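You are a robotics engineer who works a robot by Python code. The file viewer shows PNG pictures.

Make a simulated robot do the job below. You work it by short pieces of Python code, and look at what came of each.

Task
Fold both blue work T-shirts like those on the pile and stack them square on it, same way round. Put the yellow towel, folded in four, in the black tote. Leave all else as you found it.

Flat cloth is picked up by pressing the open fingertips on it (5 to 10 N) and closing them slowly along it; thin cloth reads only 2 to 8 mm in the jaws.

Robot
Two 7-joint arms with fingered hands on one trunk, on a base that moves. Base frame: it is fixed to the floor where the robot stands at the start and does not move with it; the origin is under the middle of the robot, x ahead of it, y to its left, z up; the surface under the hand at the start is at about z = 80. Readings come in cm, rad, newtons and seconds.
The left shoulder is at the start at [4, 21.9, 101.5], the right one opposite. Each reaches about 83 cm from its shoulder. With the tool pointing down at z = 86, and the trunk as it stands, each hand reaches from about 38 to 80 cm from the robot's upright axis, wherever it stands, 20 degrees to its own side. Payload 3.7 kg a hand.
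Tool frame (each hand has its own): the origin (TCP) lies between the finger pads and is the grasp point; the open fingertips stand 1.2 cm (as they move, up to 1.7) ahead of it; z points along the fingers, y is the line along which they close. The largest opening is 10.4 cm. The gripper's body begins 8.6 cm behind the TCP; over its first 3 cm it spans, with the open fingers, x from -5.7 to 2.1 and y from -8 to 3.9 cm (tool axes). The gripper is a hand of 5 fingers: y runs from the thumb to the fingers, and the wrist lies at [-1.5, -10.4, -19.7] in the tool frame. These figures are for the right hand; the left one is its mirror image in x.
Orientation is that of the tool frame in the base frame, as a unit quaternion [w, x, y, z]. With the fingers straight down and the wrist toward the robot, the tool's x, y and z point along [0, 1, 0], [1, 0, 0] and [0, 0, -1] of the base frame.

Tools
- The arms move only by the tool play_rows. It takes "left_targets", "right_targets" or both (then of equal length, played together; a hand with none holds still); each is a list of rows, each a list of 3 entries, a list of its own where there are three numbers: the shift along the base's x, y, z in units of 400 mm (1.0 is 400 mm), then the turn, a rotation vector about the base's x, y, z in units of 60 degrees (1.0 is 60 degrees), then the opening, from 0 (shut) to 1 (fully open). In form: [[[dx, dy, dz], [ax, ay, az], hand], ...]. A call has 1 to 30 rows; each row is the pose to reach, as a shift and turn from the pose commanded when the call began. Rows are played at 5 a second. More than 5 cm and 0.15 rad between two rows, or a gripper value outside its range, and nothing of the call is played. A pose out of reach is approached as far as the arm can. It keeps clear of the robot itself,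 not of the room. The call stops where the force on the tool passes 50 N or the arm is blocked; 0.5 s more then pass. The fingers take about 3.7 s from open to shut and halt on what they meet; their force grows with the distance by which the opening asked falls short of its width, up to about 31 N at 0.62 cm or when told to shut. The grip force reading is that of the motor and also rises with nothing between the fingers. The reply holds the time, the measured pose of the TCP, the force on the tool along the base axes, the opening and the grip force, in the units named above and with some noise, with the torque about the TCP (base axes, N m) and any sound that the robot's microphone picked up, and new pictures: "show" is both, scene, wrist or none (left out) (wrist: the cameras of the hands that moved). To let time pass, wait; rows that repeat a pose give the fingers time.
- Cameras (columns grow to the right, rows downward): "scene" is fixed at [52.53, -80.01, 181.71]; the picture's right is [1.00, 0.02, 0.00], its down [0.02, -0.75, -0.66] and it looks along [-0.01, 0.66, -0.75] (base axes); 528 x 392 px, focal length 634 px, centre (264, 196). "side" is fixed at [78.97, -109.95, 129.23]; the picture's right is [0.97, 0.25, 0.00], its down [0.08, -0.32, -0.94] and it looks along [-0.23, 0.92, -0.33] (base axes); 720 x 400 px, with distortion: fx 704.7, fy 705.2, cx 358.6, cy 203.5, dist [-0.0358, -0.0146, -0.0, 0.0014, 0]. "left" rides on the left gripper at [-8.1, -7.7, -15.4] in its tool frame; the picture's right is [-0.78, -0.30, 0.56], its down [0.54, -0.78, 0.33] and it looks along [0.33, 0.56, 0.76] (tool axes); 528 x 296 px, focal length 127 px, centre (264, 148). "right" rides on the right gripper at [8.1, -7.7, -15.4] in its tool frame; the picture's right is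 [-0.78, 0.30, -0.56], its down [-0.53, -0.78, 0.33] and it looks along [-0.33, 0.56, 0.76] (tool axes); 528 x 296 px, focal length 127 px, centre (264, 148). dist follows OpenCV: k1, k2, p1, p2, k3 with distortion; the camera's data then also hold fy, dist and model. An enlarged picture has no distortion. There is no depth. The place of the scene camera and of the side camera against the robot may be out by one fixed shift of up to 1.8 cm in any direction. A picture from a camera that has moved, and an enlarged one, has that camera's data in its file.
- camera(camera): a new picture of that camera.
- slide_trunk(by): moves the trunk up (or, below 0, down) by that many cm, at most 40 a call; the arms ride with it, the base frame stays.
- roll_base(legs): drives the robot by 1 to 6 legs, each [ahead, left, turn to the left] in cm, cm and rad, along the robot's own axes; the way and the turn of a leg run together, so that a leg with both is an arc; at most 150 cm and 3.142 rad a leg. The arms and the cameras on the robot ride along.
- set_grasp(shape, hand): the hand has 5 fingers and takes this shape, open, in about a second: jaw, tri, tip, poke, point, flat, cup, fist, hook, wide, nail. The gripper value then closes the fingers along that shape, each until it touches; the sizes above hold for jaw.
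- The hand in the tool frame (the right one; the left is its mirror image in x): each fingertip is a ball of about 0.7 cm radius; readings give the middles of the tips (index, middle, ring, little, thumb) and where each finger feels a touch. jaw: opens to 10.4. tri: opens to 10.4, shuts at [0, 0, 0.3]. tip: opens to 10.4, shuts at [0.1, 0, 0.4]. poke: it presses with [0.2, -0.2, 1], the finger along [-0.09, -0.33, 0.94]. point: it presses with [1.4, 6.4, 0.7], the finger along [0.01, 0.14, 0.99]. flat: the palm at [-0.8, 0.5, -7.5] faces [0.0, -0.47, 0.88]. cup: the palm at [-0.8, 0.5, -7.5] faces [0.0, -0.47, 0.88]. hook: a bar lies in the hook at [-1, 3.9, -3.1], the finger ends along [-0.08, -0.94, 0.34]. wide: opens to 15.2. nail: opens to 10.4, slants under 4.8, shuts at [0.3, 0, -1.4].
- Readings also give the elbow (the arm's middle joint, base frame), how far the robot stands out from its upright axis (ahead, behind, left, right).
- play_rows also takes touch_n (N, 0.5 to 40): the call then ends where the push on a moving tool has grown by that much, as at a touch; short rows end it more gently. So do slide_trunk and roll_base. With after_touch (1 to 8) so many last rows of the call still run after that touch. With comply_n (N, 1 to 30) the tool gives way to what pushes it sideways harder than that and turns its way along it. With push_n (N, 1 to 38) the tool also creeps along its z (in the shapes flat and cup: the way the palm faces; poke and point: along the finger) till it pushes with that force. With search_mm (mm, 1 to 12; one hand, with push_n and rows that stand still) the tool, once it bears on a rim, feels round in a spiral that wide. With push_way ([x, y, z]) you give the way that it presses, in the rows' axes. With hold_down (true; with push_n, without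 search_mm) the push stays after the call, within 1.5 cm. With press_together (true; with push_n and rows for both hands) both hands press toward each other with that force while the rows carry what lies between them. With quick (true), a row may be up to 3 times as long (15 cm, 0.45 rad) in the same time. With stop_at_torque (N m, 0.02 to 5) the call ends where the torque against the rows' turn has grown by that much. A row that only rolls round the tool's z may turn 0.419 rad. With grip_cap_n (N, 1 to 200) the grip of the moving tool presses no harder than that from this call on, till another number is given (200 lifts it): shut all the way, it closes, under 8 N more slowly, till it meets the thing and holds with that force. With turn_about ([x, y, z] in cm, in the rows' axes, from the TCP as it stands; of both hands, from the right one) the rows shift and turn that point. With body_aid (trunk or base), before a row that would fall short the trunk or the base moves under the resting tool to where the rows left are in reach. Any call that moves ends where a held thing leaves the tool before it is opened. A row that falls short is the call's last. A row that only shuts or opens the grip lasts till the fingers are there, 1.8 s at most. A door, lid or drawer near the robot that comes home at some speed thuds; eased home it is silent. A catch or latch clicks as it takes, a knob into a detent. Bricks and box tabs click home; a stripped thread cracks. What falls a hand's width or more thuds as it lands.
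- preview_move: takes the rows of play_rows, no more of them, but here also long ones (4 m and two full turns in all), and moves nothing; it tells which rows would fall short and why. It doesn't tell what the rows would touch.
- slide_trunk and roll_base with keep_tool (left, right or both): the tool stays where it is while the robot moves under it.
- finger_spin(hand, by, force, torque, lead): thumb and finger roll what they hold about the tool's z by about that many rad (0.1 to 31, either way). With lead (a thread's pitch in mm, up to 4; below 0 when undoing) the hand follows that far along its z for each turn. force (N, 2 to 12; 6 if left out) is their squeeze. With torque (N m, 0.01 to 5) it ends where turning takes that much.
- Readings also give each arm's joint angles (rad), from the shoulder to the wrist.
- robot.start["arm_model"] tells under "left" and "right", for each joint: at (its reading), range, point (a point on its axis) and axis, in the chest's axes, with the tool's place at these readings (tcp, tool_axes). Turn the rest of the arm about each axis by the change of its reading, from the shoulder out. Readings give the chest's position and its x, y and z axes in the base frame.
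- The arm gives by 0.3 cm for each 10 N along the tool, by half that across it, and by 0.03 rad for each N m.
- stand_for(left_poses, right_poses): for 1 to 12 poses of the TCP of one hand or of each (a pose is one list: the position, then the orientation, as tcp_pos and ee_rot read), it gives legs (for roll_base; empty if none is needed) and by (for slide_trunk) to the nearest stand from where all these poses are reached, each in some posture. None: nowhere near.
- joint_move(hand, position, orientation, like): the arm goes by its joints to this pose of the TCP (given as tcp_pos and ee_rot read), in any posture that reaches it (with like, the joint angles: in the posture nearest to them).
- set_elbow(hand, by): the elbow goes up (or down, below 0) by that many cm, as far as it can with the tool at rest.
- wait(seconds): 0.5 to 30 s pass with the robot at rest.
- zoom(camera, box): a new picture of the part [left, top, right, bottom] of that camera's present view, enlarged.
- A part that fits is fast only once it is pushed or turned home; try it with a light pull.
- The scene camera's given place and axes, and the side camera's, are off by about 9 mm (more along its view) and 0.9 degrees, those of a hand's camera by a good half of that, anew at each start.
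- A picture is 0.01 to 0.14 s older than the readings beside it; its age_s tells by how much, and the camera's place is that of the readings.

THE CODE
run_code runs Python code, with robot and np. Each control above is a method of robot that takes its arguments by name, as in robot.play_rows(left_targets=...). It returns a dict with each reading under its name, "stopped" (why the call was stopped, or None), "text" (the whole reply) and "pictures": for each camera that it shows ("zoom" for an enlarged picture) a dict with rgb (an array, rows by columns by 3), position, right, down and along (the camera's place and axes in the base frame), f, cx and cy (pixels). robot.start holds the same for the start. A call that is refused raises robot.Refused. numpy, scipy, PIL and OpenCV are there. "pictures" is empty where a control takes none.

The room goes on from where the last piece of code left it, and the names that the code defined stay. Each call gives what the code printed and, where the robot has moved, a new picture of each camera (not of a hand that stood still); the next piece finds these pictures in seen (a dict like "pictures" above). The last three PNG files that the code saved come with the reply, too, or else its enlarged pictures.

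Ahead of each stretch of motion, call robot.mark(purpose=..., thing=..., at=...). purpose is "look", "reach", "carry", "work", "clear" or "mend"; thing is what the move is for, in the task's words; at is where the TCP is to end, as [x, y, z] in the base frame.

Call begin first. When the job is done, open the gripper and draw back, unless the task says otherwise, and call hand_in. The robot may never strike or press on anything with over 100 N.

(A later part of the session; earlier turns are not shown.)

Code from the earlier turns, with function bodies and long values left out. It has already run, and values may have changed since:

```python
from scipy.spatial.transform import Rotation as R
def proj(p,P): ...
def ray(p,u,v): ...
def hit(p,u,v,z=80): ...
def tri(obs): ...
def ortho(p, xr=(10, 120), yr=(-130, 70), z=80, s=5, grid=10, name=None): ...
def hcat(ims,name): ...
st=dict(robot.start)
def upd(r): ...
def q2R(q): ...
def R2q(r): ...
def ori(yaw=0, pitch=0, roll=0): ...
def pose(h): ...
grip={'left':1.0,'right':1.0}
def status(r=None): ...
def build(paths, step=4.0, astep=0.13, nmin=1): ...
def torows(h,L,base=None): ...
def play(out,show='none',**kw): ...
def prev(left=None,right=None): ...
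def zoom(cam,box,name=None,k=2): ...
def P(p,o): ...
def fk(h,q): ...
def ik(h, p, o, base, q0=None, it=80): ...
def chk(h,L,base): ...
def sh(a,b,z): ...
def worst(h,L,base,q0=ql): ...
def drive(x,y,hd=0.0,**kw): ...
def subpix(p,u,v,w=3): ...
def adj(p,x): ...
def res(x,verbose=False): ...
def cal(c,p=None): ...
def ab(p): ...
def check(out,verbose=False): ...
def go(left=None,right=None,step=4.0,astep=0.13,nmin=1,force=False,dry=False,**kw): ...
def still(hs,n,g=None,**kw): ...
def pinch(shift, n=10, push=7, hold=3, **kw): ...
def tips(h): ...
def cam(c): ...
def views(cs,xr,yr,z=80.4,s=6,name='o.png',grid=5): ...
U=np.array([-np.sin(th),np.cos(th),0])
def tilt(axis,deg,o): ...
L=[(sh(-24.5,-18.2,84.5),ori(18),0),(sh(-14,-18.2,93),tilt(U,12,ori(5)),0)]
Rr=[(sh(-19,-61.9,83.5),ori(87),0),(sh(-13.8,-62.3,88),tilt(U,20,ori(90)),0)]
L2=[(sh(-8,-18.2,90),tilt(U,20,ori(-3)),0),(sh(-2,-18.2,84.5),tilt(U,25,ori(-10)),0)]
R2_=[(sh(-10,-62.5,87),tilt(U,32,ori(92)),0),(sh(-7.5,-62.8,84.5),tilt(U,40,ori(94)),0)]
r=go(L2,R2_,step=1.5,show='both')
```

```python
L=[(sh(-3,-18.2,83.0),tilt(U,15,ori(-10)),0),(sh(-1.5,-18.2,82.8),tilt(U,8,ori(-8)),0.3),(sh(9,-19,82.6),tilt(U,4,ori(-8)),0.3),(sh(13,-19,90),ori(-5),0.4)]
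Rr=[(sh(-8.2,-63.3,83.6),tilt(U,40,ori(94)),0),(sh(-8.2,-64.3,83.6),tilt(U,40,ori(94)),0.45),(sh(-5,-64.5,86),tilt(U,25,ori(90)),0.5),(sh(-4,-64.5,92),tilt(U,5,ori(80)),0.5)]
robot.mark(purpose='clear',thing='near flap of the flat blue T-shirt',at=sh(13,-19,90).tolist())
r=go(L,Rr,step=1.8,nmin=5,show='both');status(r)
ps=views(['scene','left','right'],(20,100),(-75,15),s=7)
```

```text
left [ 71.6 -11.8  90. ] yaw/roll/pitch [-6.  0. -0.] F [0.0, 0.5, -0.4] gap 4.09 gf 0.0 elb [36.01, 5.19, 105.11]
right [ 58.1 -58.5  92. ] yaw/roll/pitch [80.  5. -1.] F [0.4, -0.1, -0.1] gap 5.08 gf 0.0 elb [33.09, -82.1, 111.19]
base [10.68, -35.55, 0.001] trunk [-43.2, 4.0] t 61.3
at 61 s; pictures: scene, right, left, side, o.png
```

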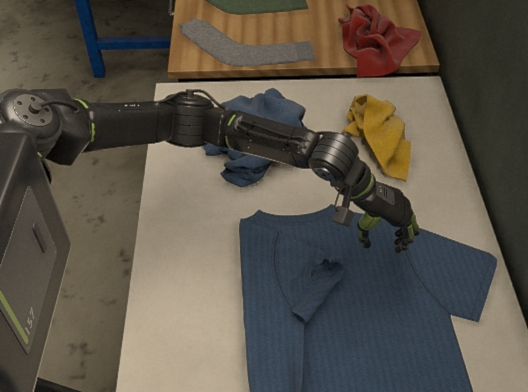

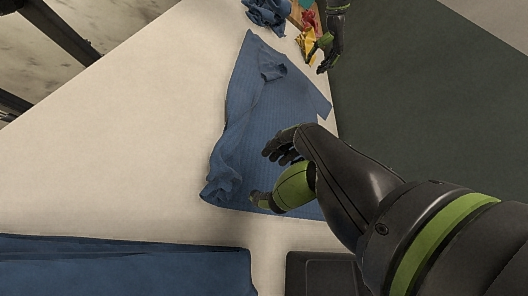

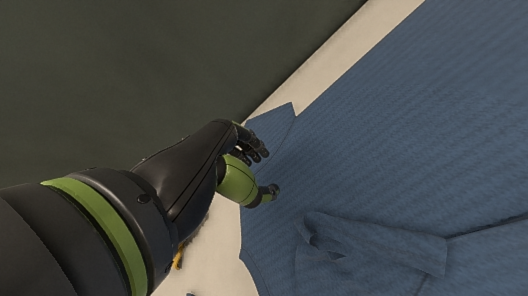

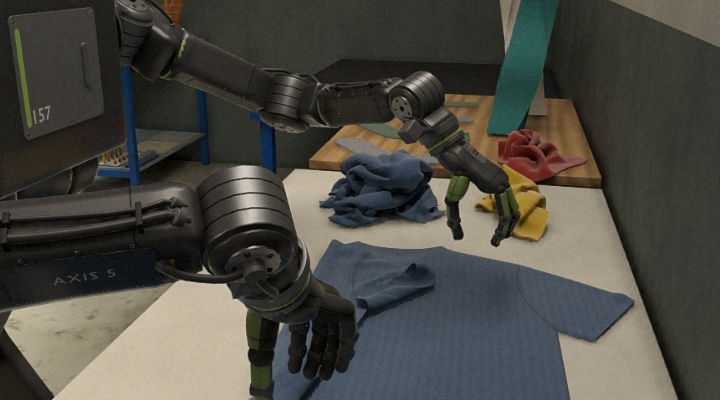

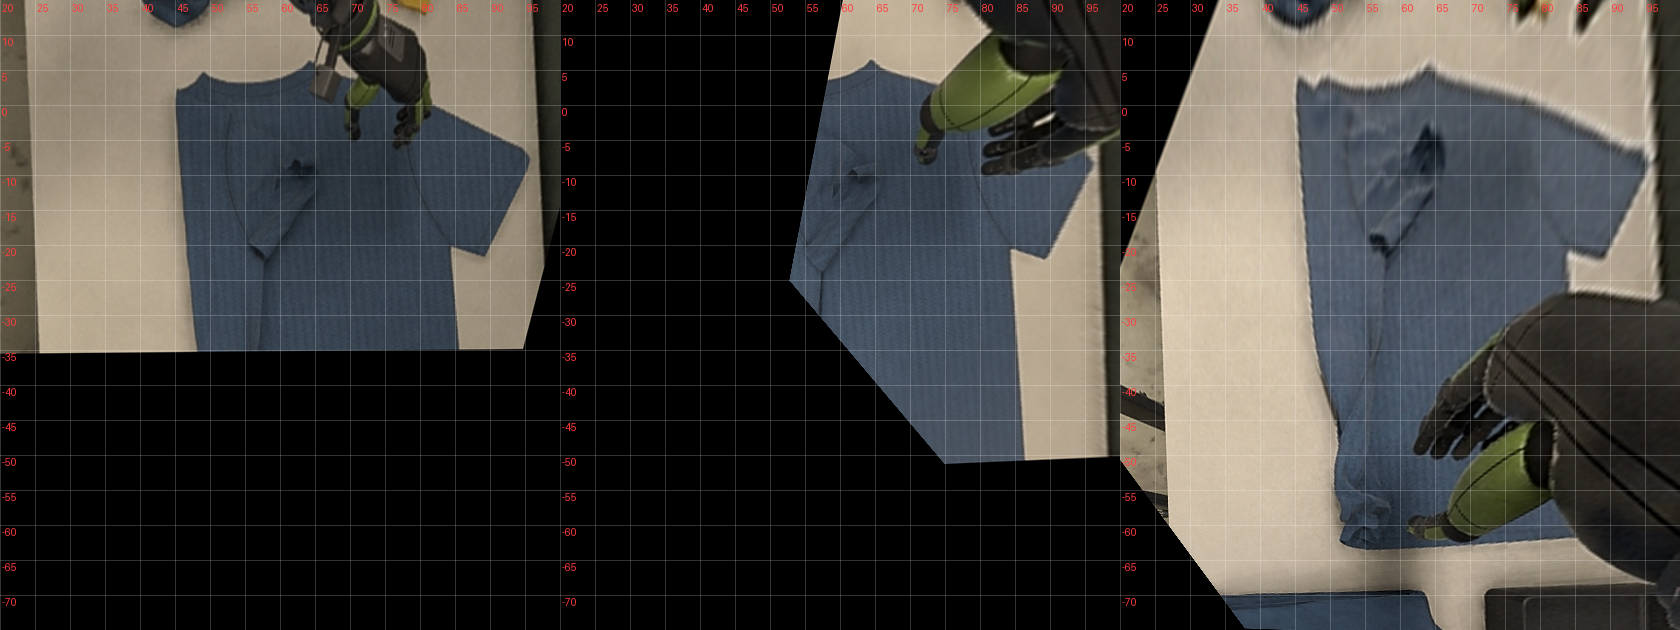

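```python
za=cal('right',zoom('right',[180,130,290,225],'a.png'))
zb=cal('left',zoom('left',[280,190,470,296],'b.png'))
zc=zoom('side',[300,230,460,340],'c.png',k=1)
```

```text
at 61 s; pictures: a.png, b.png, c.png
```

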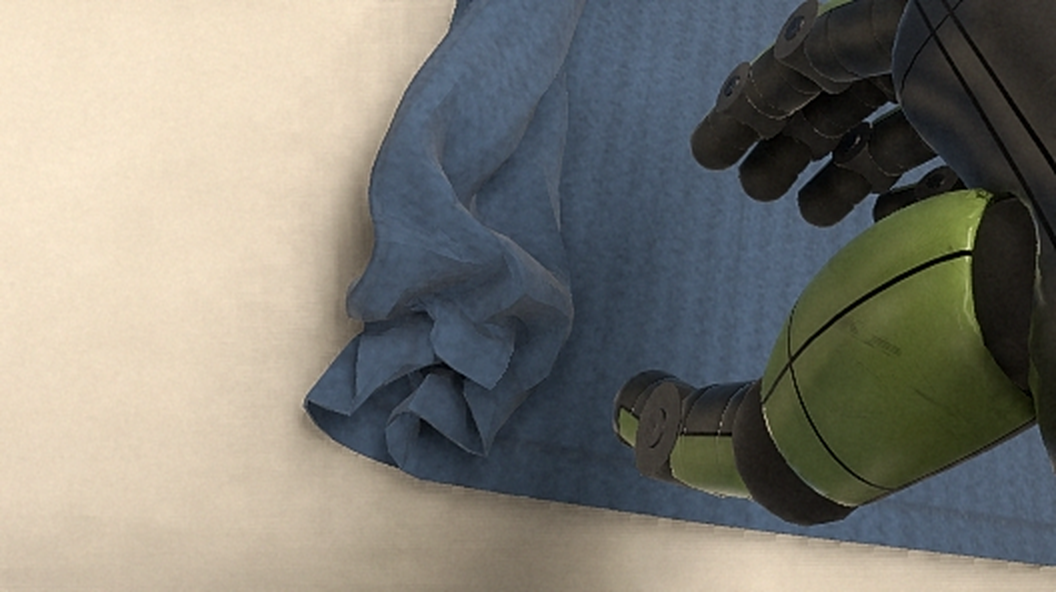

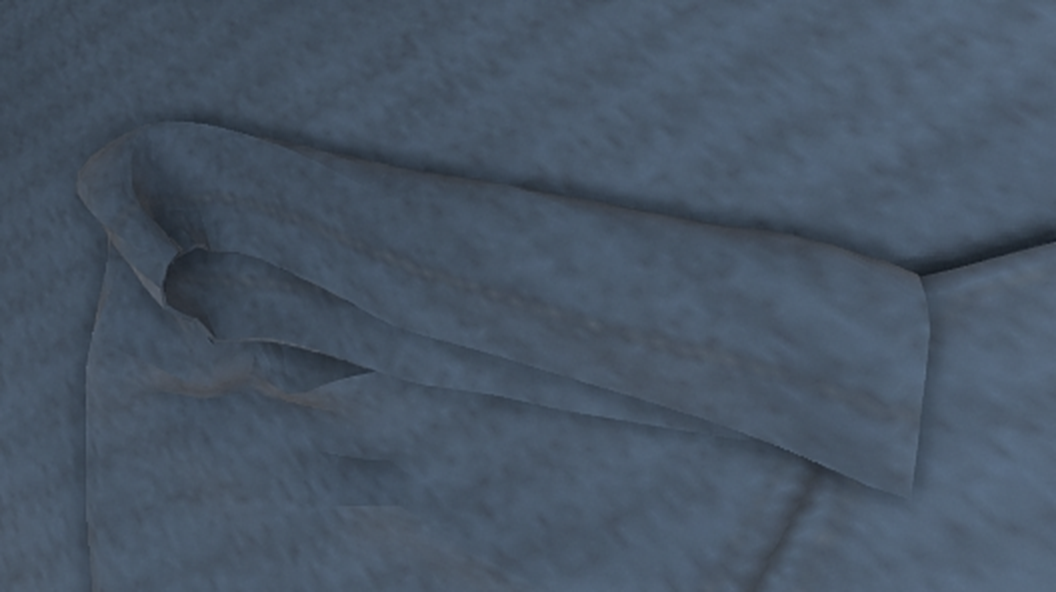

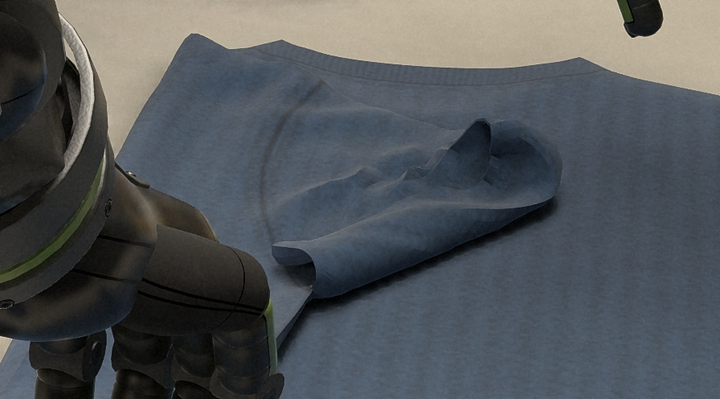

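```python
robot.mark(purpose='work',thing='smooth the near flap of the flat blue T-shirt',at=[70,-21,82.2])
L=[([54,-12.5,87],ori(-28),0.05),([54.8,-13,82.2],ori(-28),0.05)]
Rr=[([51,-53.5,87.5],ori(-25),0.05),([51.3,-53.7,82.7],ori(-25),0.05)]
r=go(L,Rr,step=2.5);status(r)
L=[([62,-16.8,82.1],ori(-28),0.05),([69,-20.5,82.0],ori(-28),0.05),([73,-21,88],ori(-20),0.05)]
Rr=[([56,-56.5,82.4],ori(-25),0.05),([61,-59.8,82.1],ori(-25),0.05),([64,-60,89],ori(-15),0.05)]
r=go(L,Rr,step=1.3,show='both');status(r)
ps=views(['scene','left','right'],(20,100),(-75,15),s=7)
```

```text
left [ 54.8 -12.9  82.2] yaw/roll/pitch [-28.  -0.   0.] F [-0.1, 0.1, -0.1] gap 0.42 gf 0.0 elb [24.5, 12.89, 104.9]
right [ 51.3 -53.6  82.7] yaw/roll/pitch [-25.  -0.  -0.] F [0.6, -0.2, 0.4] gap 0.56 gf 0.0 elb [31.8, -78.4, 102.8]
base [10.68, -35.55, 0.001] trunk [-43.2, 4.0] t 65.3
left [ 73.  -21.1  88.1] yaw/roll/pitch [-20.   0.   0.] F [0.0, 0.2, -0.2] gap 0.42 gf 0.0 elb [39.19, 0.2, 104.4]
right [ 64.1 -60.   89. ] yaw/roll/pitch [-15.   0.  -0.] F [0.5, -0.2, -0.1] gap 0.49 gf 0.1 elb [33.7, -80.51, 108.6]
base [10.68, -35.55, 0.001] trunk [-43.2, 4.0] t 70.0
at 70 s; pictures: scene, right, left, side, o.png
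```

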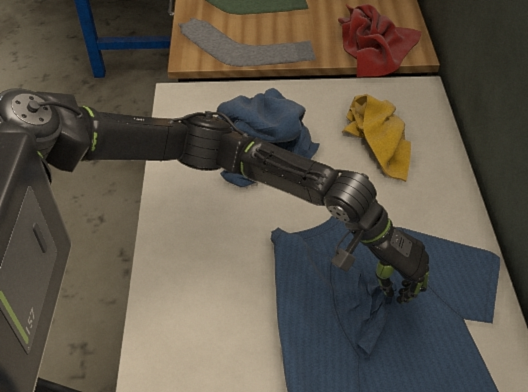

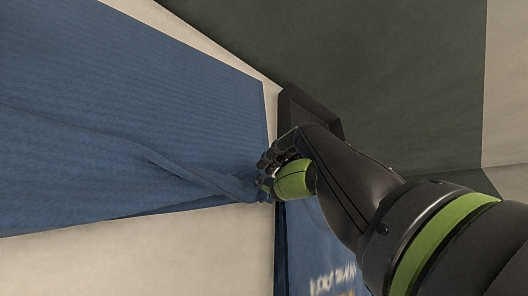

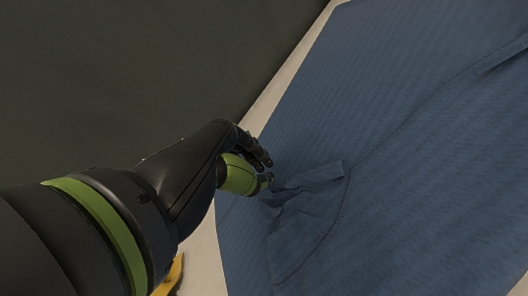

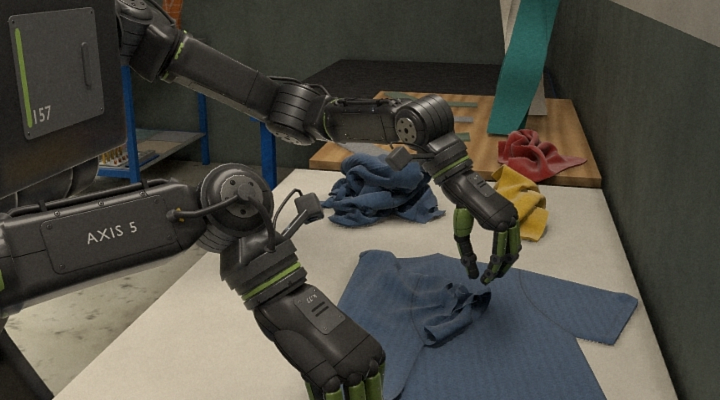

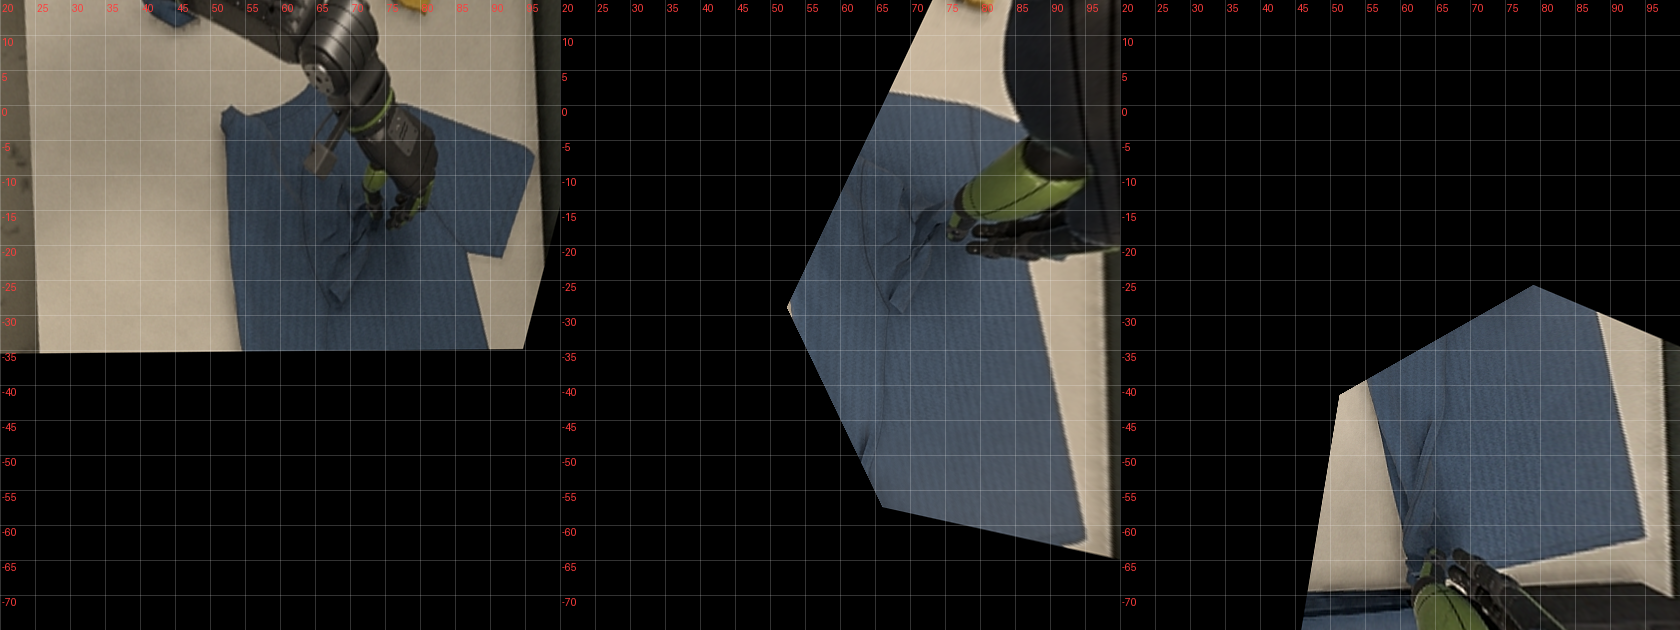

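```python
za=cal('right',zoom('right',[190,140,310,230],'a.png'))
zb=cal('left',zoom('left',[230,130,380,260],'b.png'))
zc=cal('side',zoom('side',[340,235,520,365],'c.png',k=2))
```

```text
at 70 s; pictures: a.png, b.png, c.png
```

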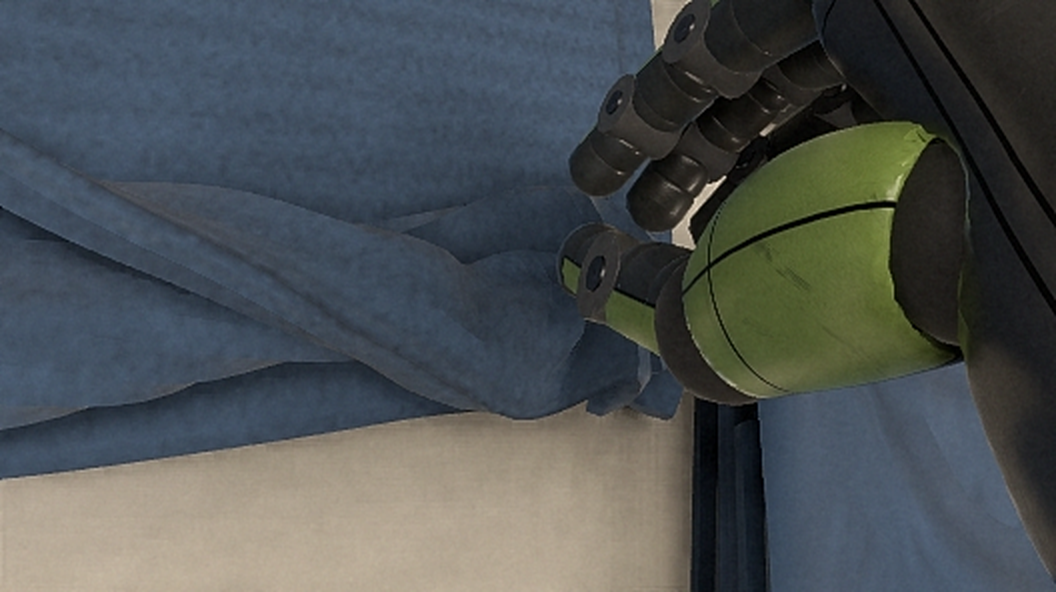

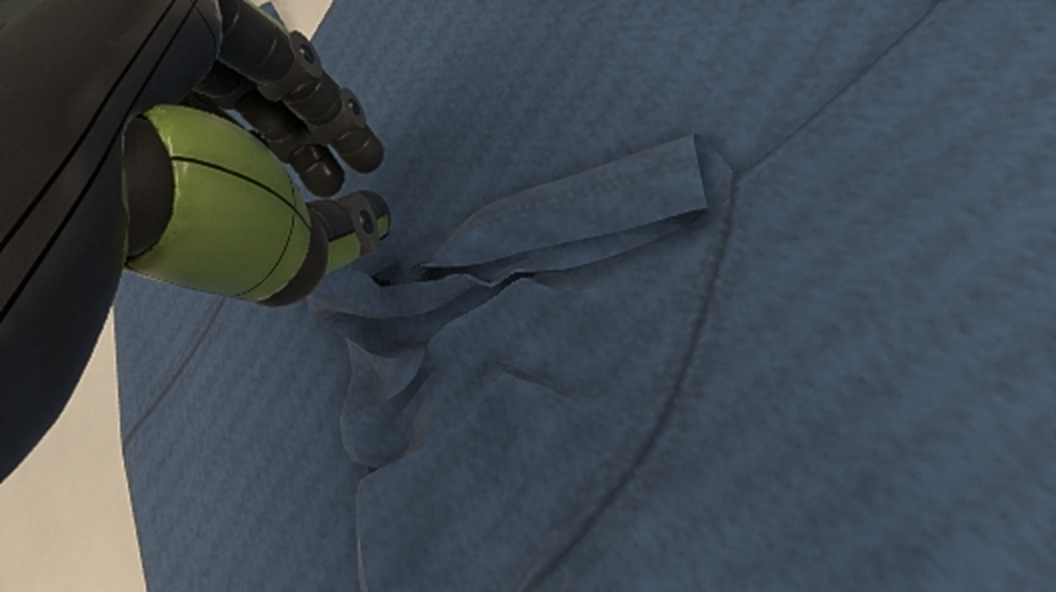

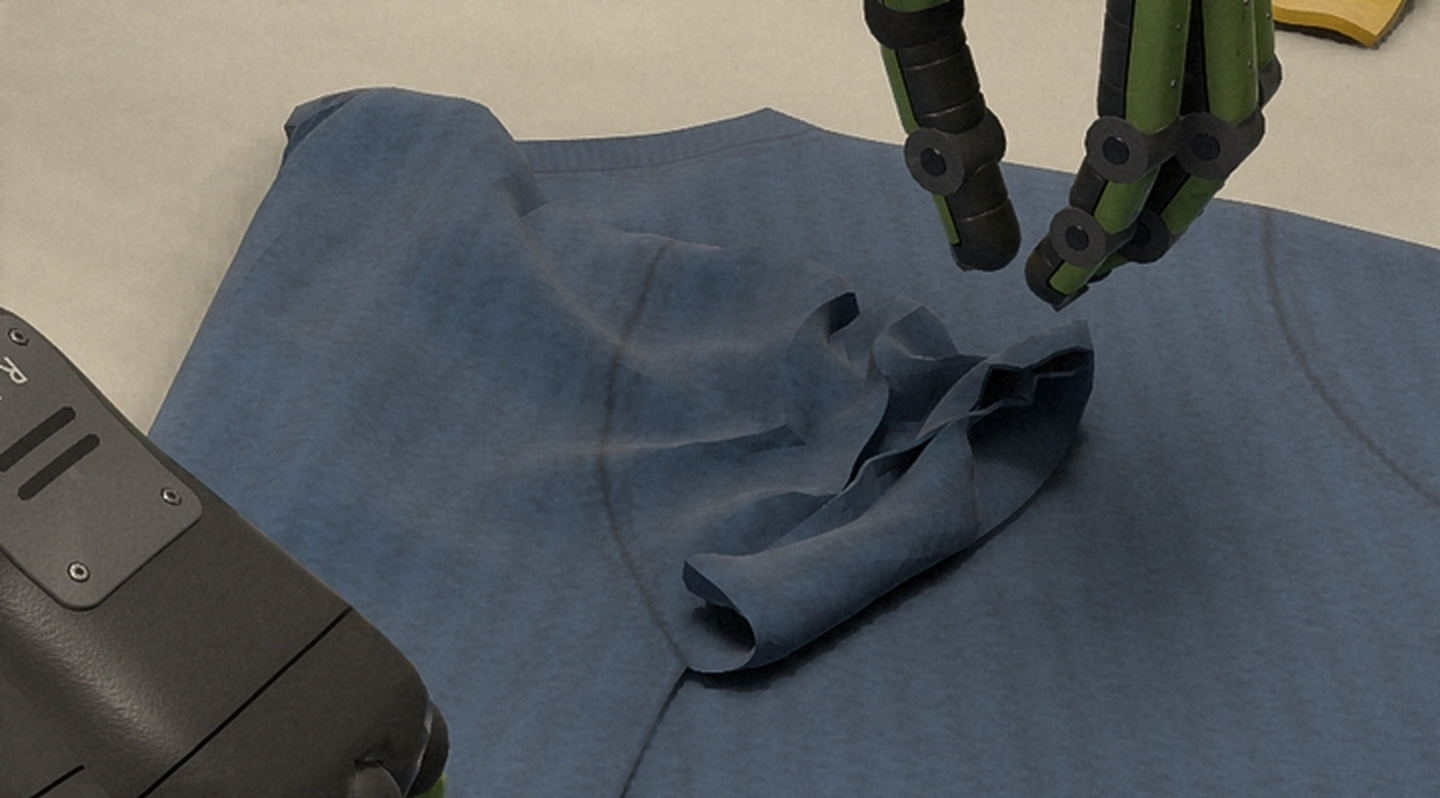

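```python
zs=cal('scene',zoom('scene',[320,270,430,370],'a.png'))
print('low corner',tri([(zc,685/2,570/2),(zb,705/2,208/2)]))
print('stand corner',tri([(zc,1087/2,322/2),(zb,310/2,295/2)]))
print('peak',tri([(zc,850/2,293/2),(zb,428/2,345/2)]),tri([(zc,850/2,293/2),(zb,370/2,470/2)]))
print('mid',tri([(zc,975/2,415/2),(zb,490/2,283/2)]))
print('armpit',tri([(zc,687/2,668/2),(zb,737/2,177/2)]))
for n,u,v in[('band',100,180),('band edge',150,280),('band',300,265),('band edge',300,330),('band',450,330),('edge',480,408),('end',590,400),('end2',670,415)]:
    print(n,np.round(hit(za,u/2,v/2,82),1))
zl=cal('left',zoom('left',[420,0,528,90],'b.png'))
ortho(za,xr=(50,80),yr=(-72,-42),z=81.5,s=25,grid=5,name='o.png')
```

```text
low corner (array([ 66.81578723, -27.67762471,  82.55355116]), [0.14342113045133384, 0.14342113045134083])
stand corner (array([ 74.44752813, -15.43095478,  83.66202997]), [0.13028471102260175, 0.13028471102261843])
peak (array([ 69.15439953, -18.89148423,  85.4161647 ]), [0.10571635254322065, 0.10571635254321689]) (array([ 68.53033506, -13.30549072,  82.73880279]), [0.09506103849654272, 0.0950610384965539])
mid (array([ 71.13639559, -20.76287748,  83.00068841]), [1.425930438506352, 1.4259304385063585])
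armpit (array([ 67.09528752, -29.21035469,  81.02376059]), [0.22209555920726787, 0.2220955592072927])
band [ 64.  -50.3  82. ]
band edge [ 62.1 -52.   82. ]
band [ 63.  -55.1  82. ]
band edge [ 61.5 -55.5  82. ]
band [ 62.1 -59.3  82. ]
edge [ 60.3 -60.5  82. ]
end [ 60.9 -63.9  82. ]
end2 [ 60.8 -66.8  82. ]
at 70 s; pictures: a.png, b.png, o.png
```

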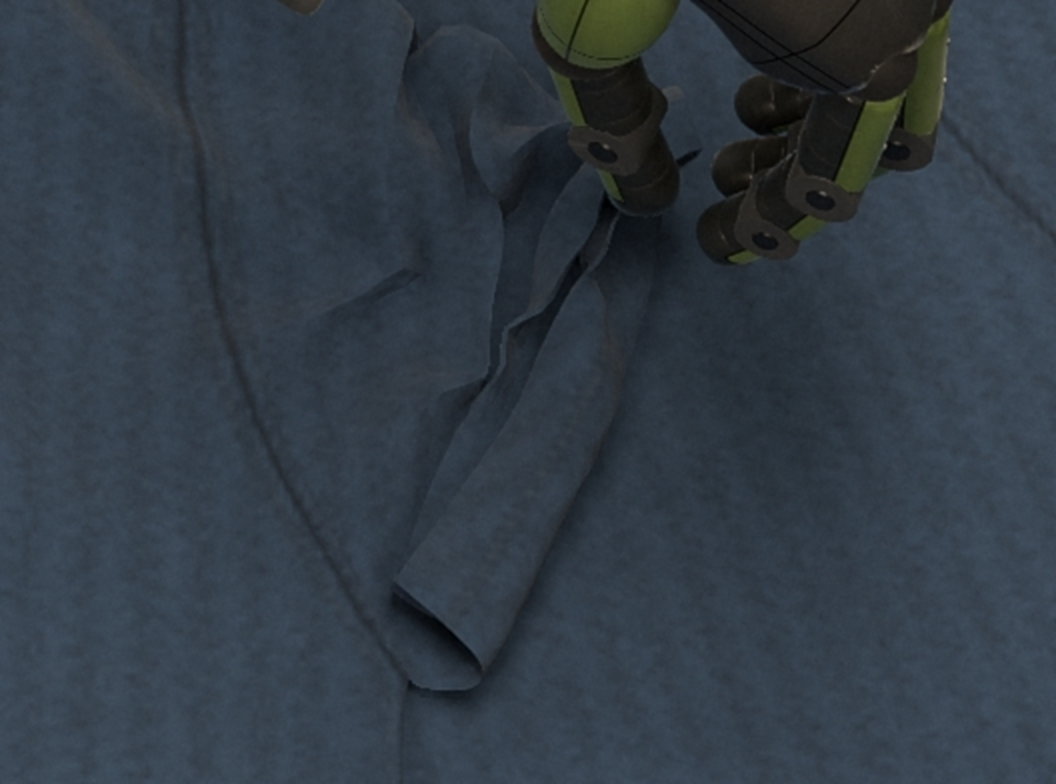

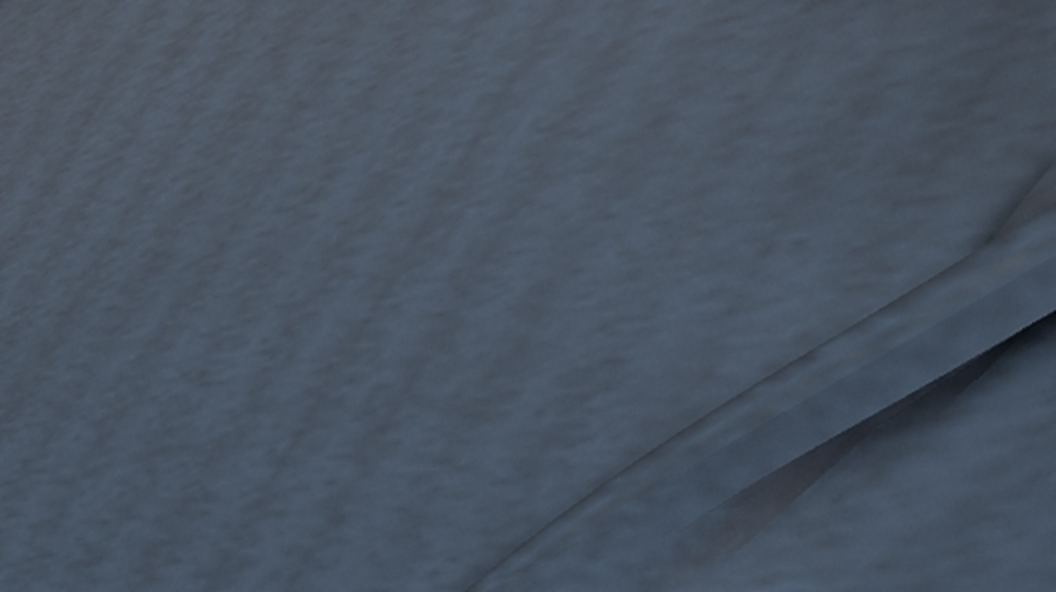

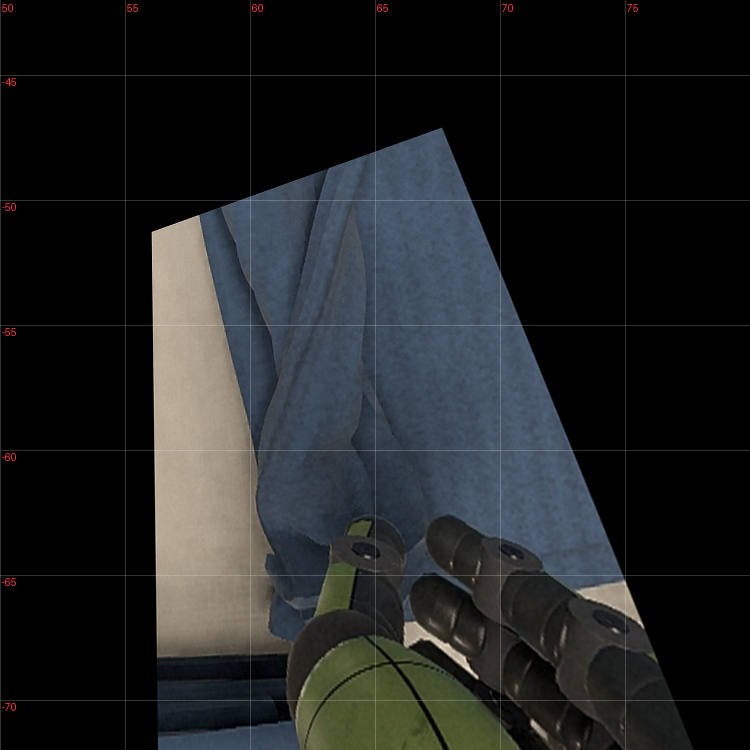

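```python
robot.mark(purpose='mend',thing='near flap of the flat blue T-shirt',at=[72,-19,83])
L=[([72.1,-19.2,86.5],ori(-31),0.34),([72.1,-19.2,82.9],ori(-31),0.34)]
Rr=[([63.1,-55.5,86],ori(-10),0.42),([63.1,-55.5,82.0],ori(-10),0.42)]
r=go(L,Rr,step=1.2,nmin=4,grip_cap_n=7);status(r)
def shut(hs,n=6,hold=2,**kw):
    return play({h:[(*pose(h),grip[h]*(1-k/n)) for k in range(1,n+1)]+[(*pose(h),0)]*hold for h in hs},**kw)
r=shut(['left','right'],show='both');status(r)
print(st['left_fingertips'],st['right_fingertips'])
za=cal('right',zoom('right',[190,120,330,230],'a.png'))
zb=cal('left',zoom('left',[210,110,370,240],'b.png'))
```

```text
left [ 72.1 -19.2  82.9] yaw/roll/pitch [-31.  -0.   0.] F [0.0, 0.2, 0.1] gap 3.39 gf 0.1 elb [37.7, 1.01, 102.9]
right [ 63.  -55.5  81.9] yaw/roll/pitch [-10.   0.   0.] F [0.2, -0.2, 0.3] gap 4.27 gf 0.1 elb [34.0, -77.98, 104.8]
base [10.68, -35.55, 0.001] trunk [-43.2, 4.0] t 72.3
left [ 72.2 -19.2  82.9] yaw/roll/pitch [-31.  -0.  -0.] F [-0.1, 0.1, -0.1] gap 0.88 gf 7.1 elb [37.7, 1.01, 102.9]
right [ 63.  -55.5  82. ] yaw/roll/pitch [-10.   0.   0.] F [0.4, -0.2, 0.7] gap 1.15 gf 6.5 elb [34.0, -77.98, 104.8]
base [10.68, -35.55, 0.001] trunk [-43.2, 4.0] t 75.5
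[[-0.55, 0.94, 0.36], [1.11, 0.9, 0.32], [2.68, 0.63, 0.0], [4.17, 0.87, -1.28], [-0.12, -0.61, 0.13]] [[0.7, 1.12, 0.33], [-1.12, 1.31, 0.31], [-2.69, 0.88, 0.1], [-4.28, 1.03, -1.25], [0.0, -0.59, 0.07]]
at 78 s; pictures: scene, right, left, side, a.png, b.png
```

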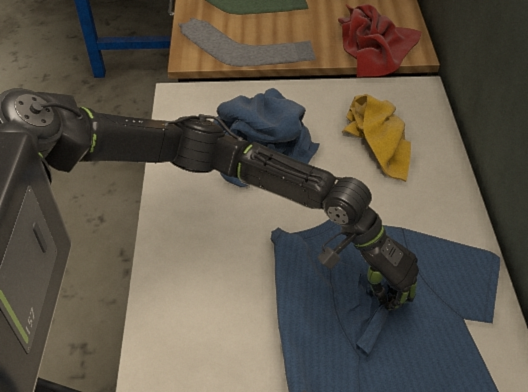

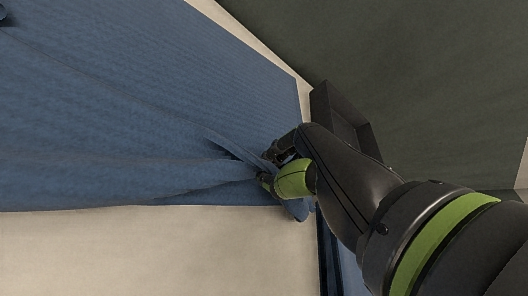

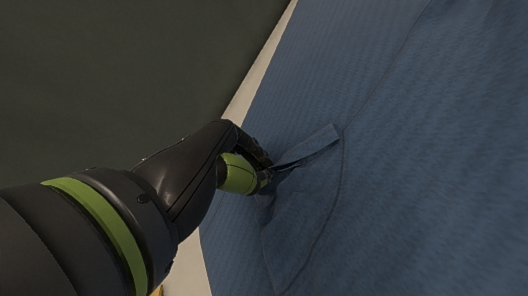

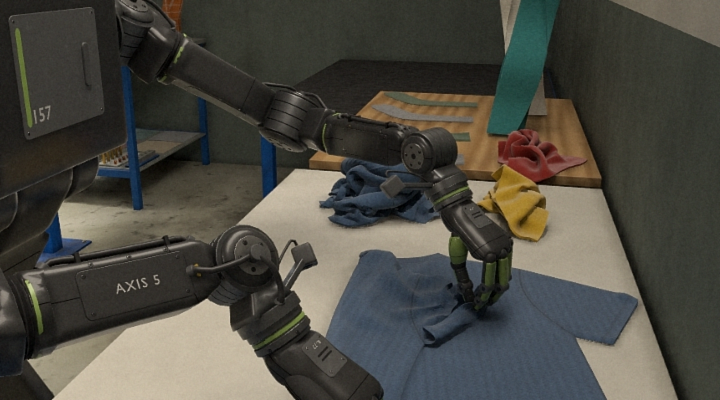

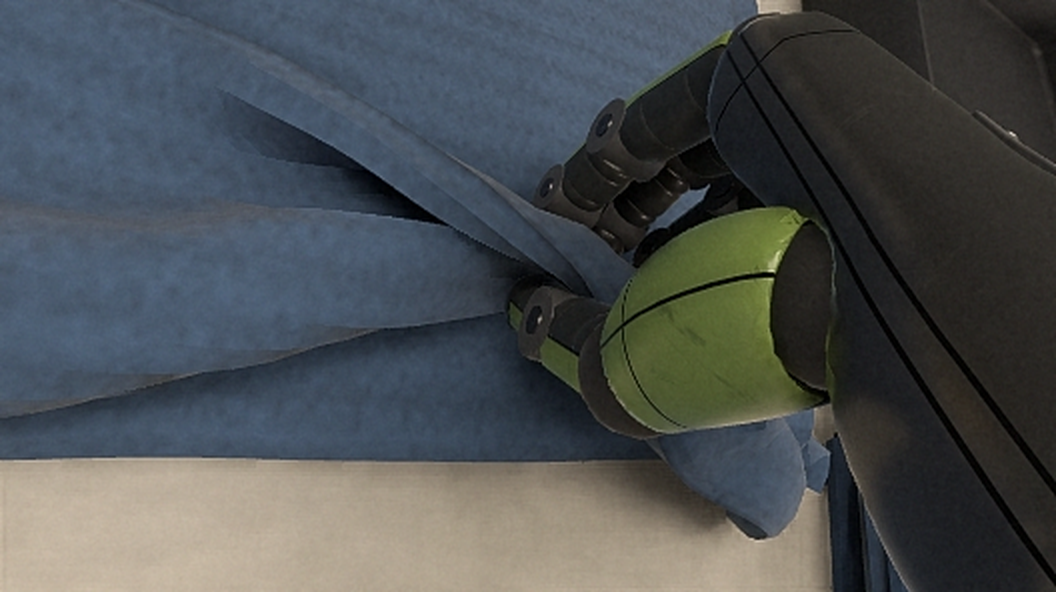

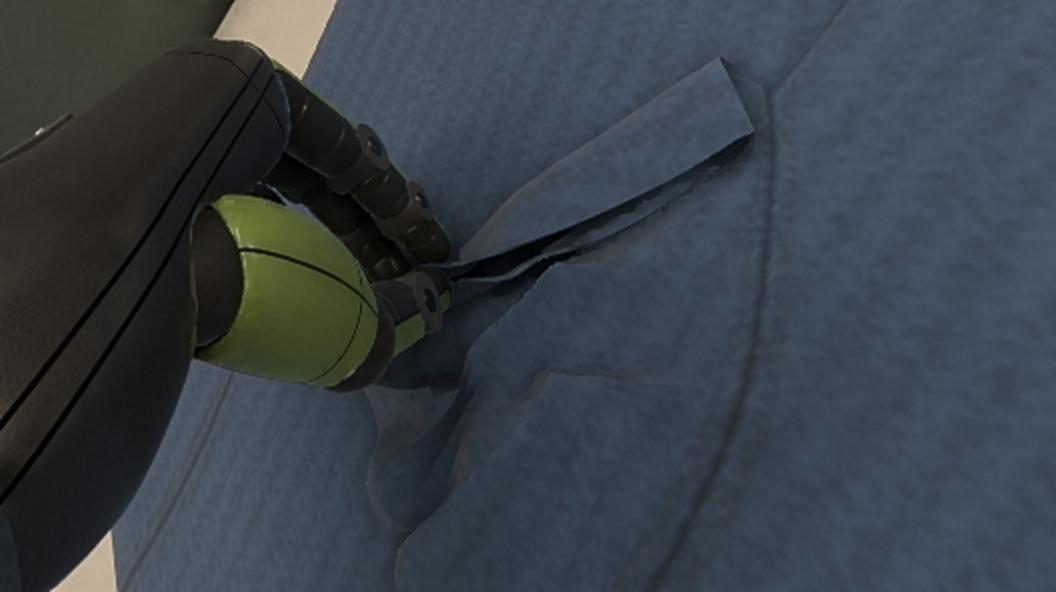

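```python
L=[([70,-19,88],ori(-25),0),([60,-17,98],ori(-10),0),([52,-15,103],ori(0),0)]
Rr=[([62.5,-55,84],ori(-8),0),([60,-54.5,88],ori(-3),0),([56,-53,91],ori(3),0)]
r=go(L,Rr,step=2.0,show='both');status(r)
print(st['left_fingertips'],st['right_fingertips'])
```

```text
left [ 52.  -14.9 103. ] yaw/roll/pitch [-0.  0.  0.] F [0.1, -0.2, -0.6] gap 0.38 gf 6.7 elb [32.3, 10.69, 108.79]
right [ 56. -53.  91.] yaw/roll/pitch [ 3. -0.  0.] F [0.5, -0.3, -0.1] gap 0.59 gf 6.9 elb [32.68, -81.4, 108.71]
base [10.68, -35.55, 0.001] trunk [-43.2, 4.0] t 85.8
[[-0.61, 0.83, 0.37], [1.11, 0.73, 0.29], [2.7, 0.25, -0.02], [4.33, 0.49, -1.24], [-0.01, -0.53, 0.08]] [[0.65, 1.05, 0.47], [-1.15, 0.95, 0.25], [-2.69, 0.44, 0.11], [-4.27, 0.76, -1.28], [0.08, -0.62, 0.15]]
at 87 s; pictures: scene, right, left, side
```

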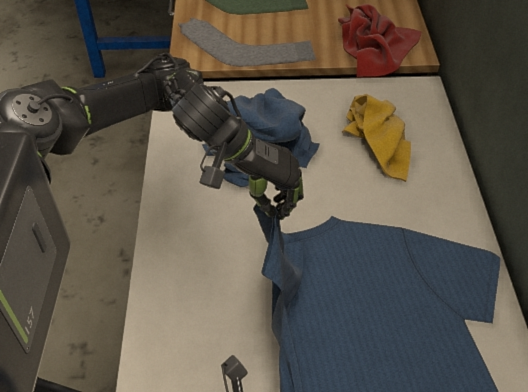

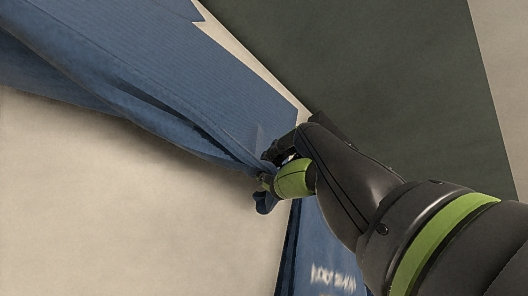

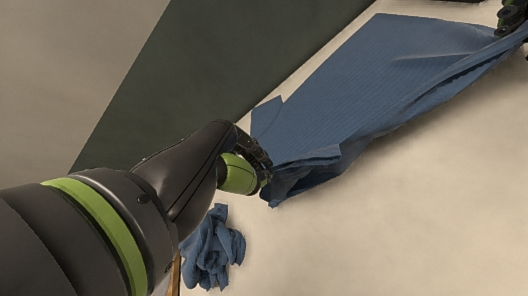

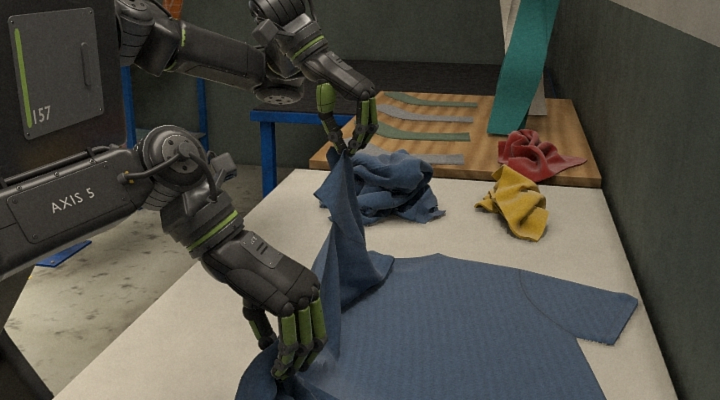

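```python
r=drive(-3,-33.5);status(r)
pl,_=pose('left');pr,_=pose('right')
r=go([([34,-12,92],ori(10),0)],[([42,-52,86],ori(3),0)],step=1.8,show='both');status(r)
ps=views(['scene','left','right'],(20,100),(-75,15),s=7)
```

```text
left [ 38.5 -12.9 103. ] yaw/roll/pitch [-0.  0. -0.] F [0.4, -0.5, -0.2] gap 0.38 gf 7.3 elb [18.9, 12.69, 108.82]
right [ 42.6 -51.   91. ] yaw/roll/pitch [ 3. -0.  0.] F [0.6, -0.2, -0.1] gap 0.59 gf 7.1 elb [19.19, -79.31, 108.7]
base [-2.7, -33.3, 0.003] trunk [-43.2, 4.0] t 88.5
left [ 34.1 -12.   92. ] yaw/roll/pitch [10. -0. -0.] F [0.3, -0.1, -0.3] gap 0.38 gf 7.7 elb [12.9, 14.19, 104.8]
right [ 42. -52.  86.] yaw/roll/pitch [ 3. -0.  0.] F [0.2, -0.1, 0.7] gap 0.59 gf 7.2 elb [17.29, -79.8, 107.0]
base [-2.69, -33.3, 0.003] trunk [-43.2, 4.0] t 91.0
at 91 s; pictures: scene, right, left, side, o.png
```

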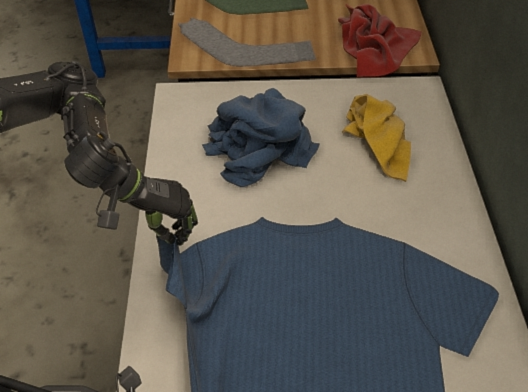

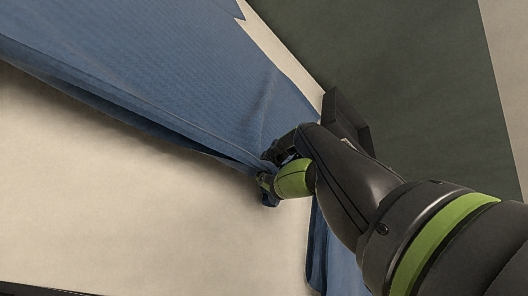

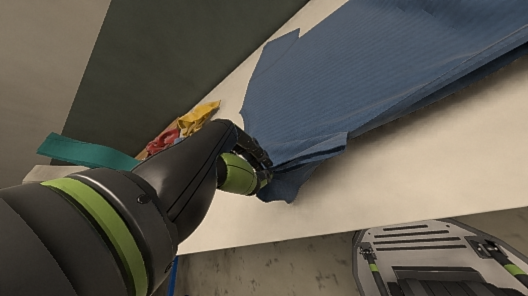

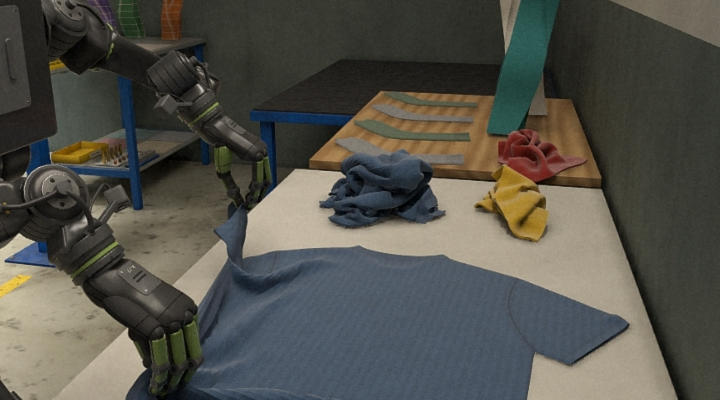

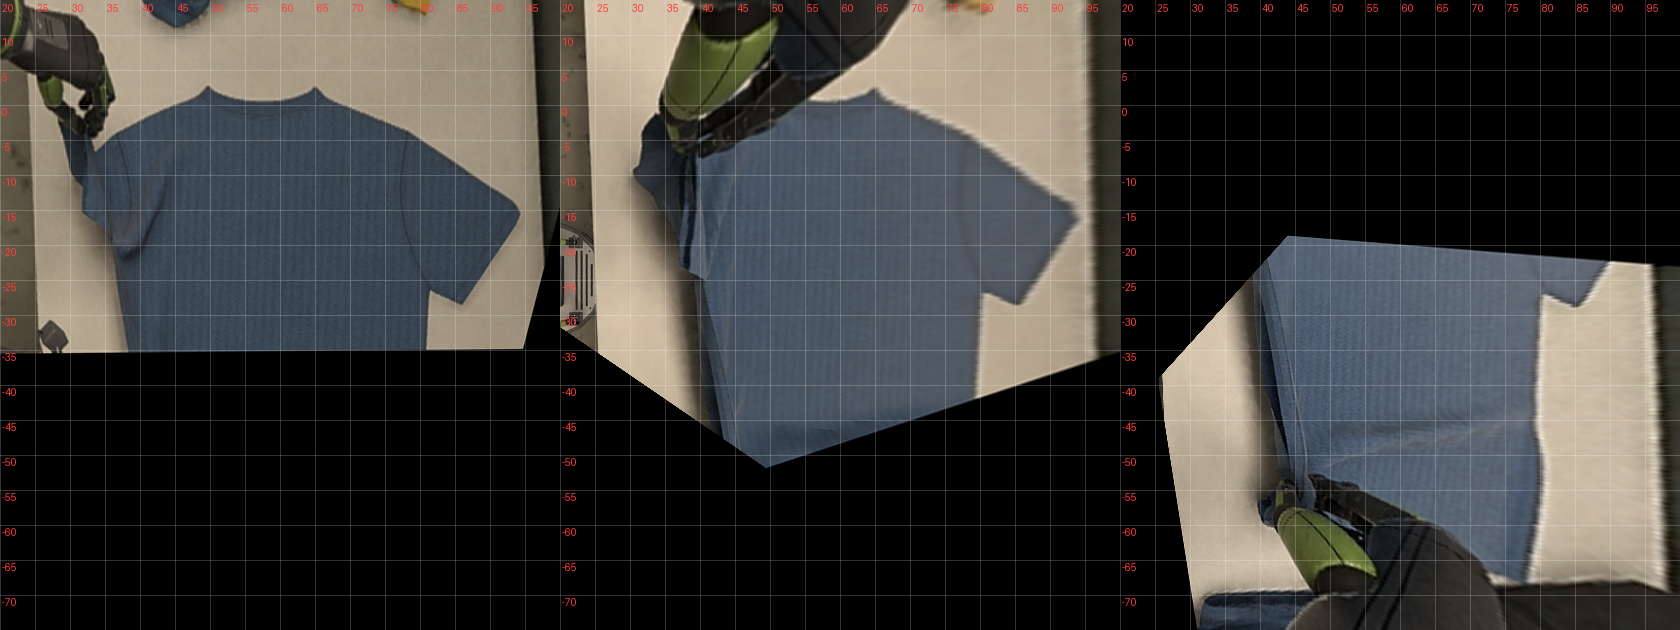

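```python
Rr=[([41.3,-51.5,83.0],ori(3),0),([40,-51.5,83.0],ori(3),0.45),([40,-55,93],ori(0),0.45)]
r=go(right=Rr,step=2,nmin=5,show='wrist');status(r)
za=cal('right',zoom('right',[130,110,310,260],'a.png'))
ps=views(['scene','left','right'],(20,100),(-75,15),s=7)
```

```text
left [ 34. -12.  92.] yaw/roll/pitch [10. -0. -0.] F [0.3, 0.0, -0.2] gap 0.38 gf 6.8 elb [12.9, 14.2, 104.9]
right [ 40. -55.  93.] yaw/roll/pitch [-0.  0. -0.] F [0.3, -0.2, 0.3] gap 4.62 gf 0.0 elb [15.69, -82.31, 110.71]
base [-2.69, -33.3, 0.003] trunk [-43.2, 4.0] t 94.8
at 95 s; pictures: scene, right, side, a.png, o.png
```

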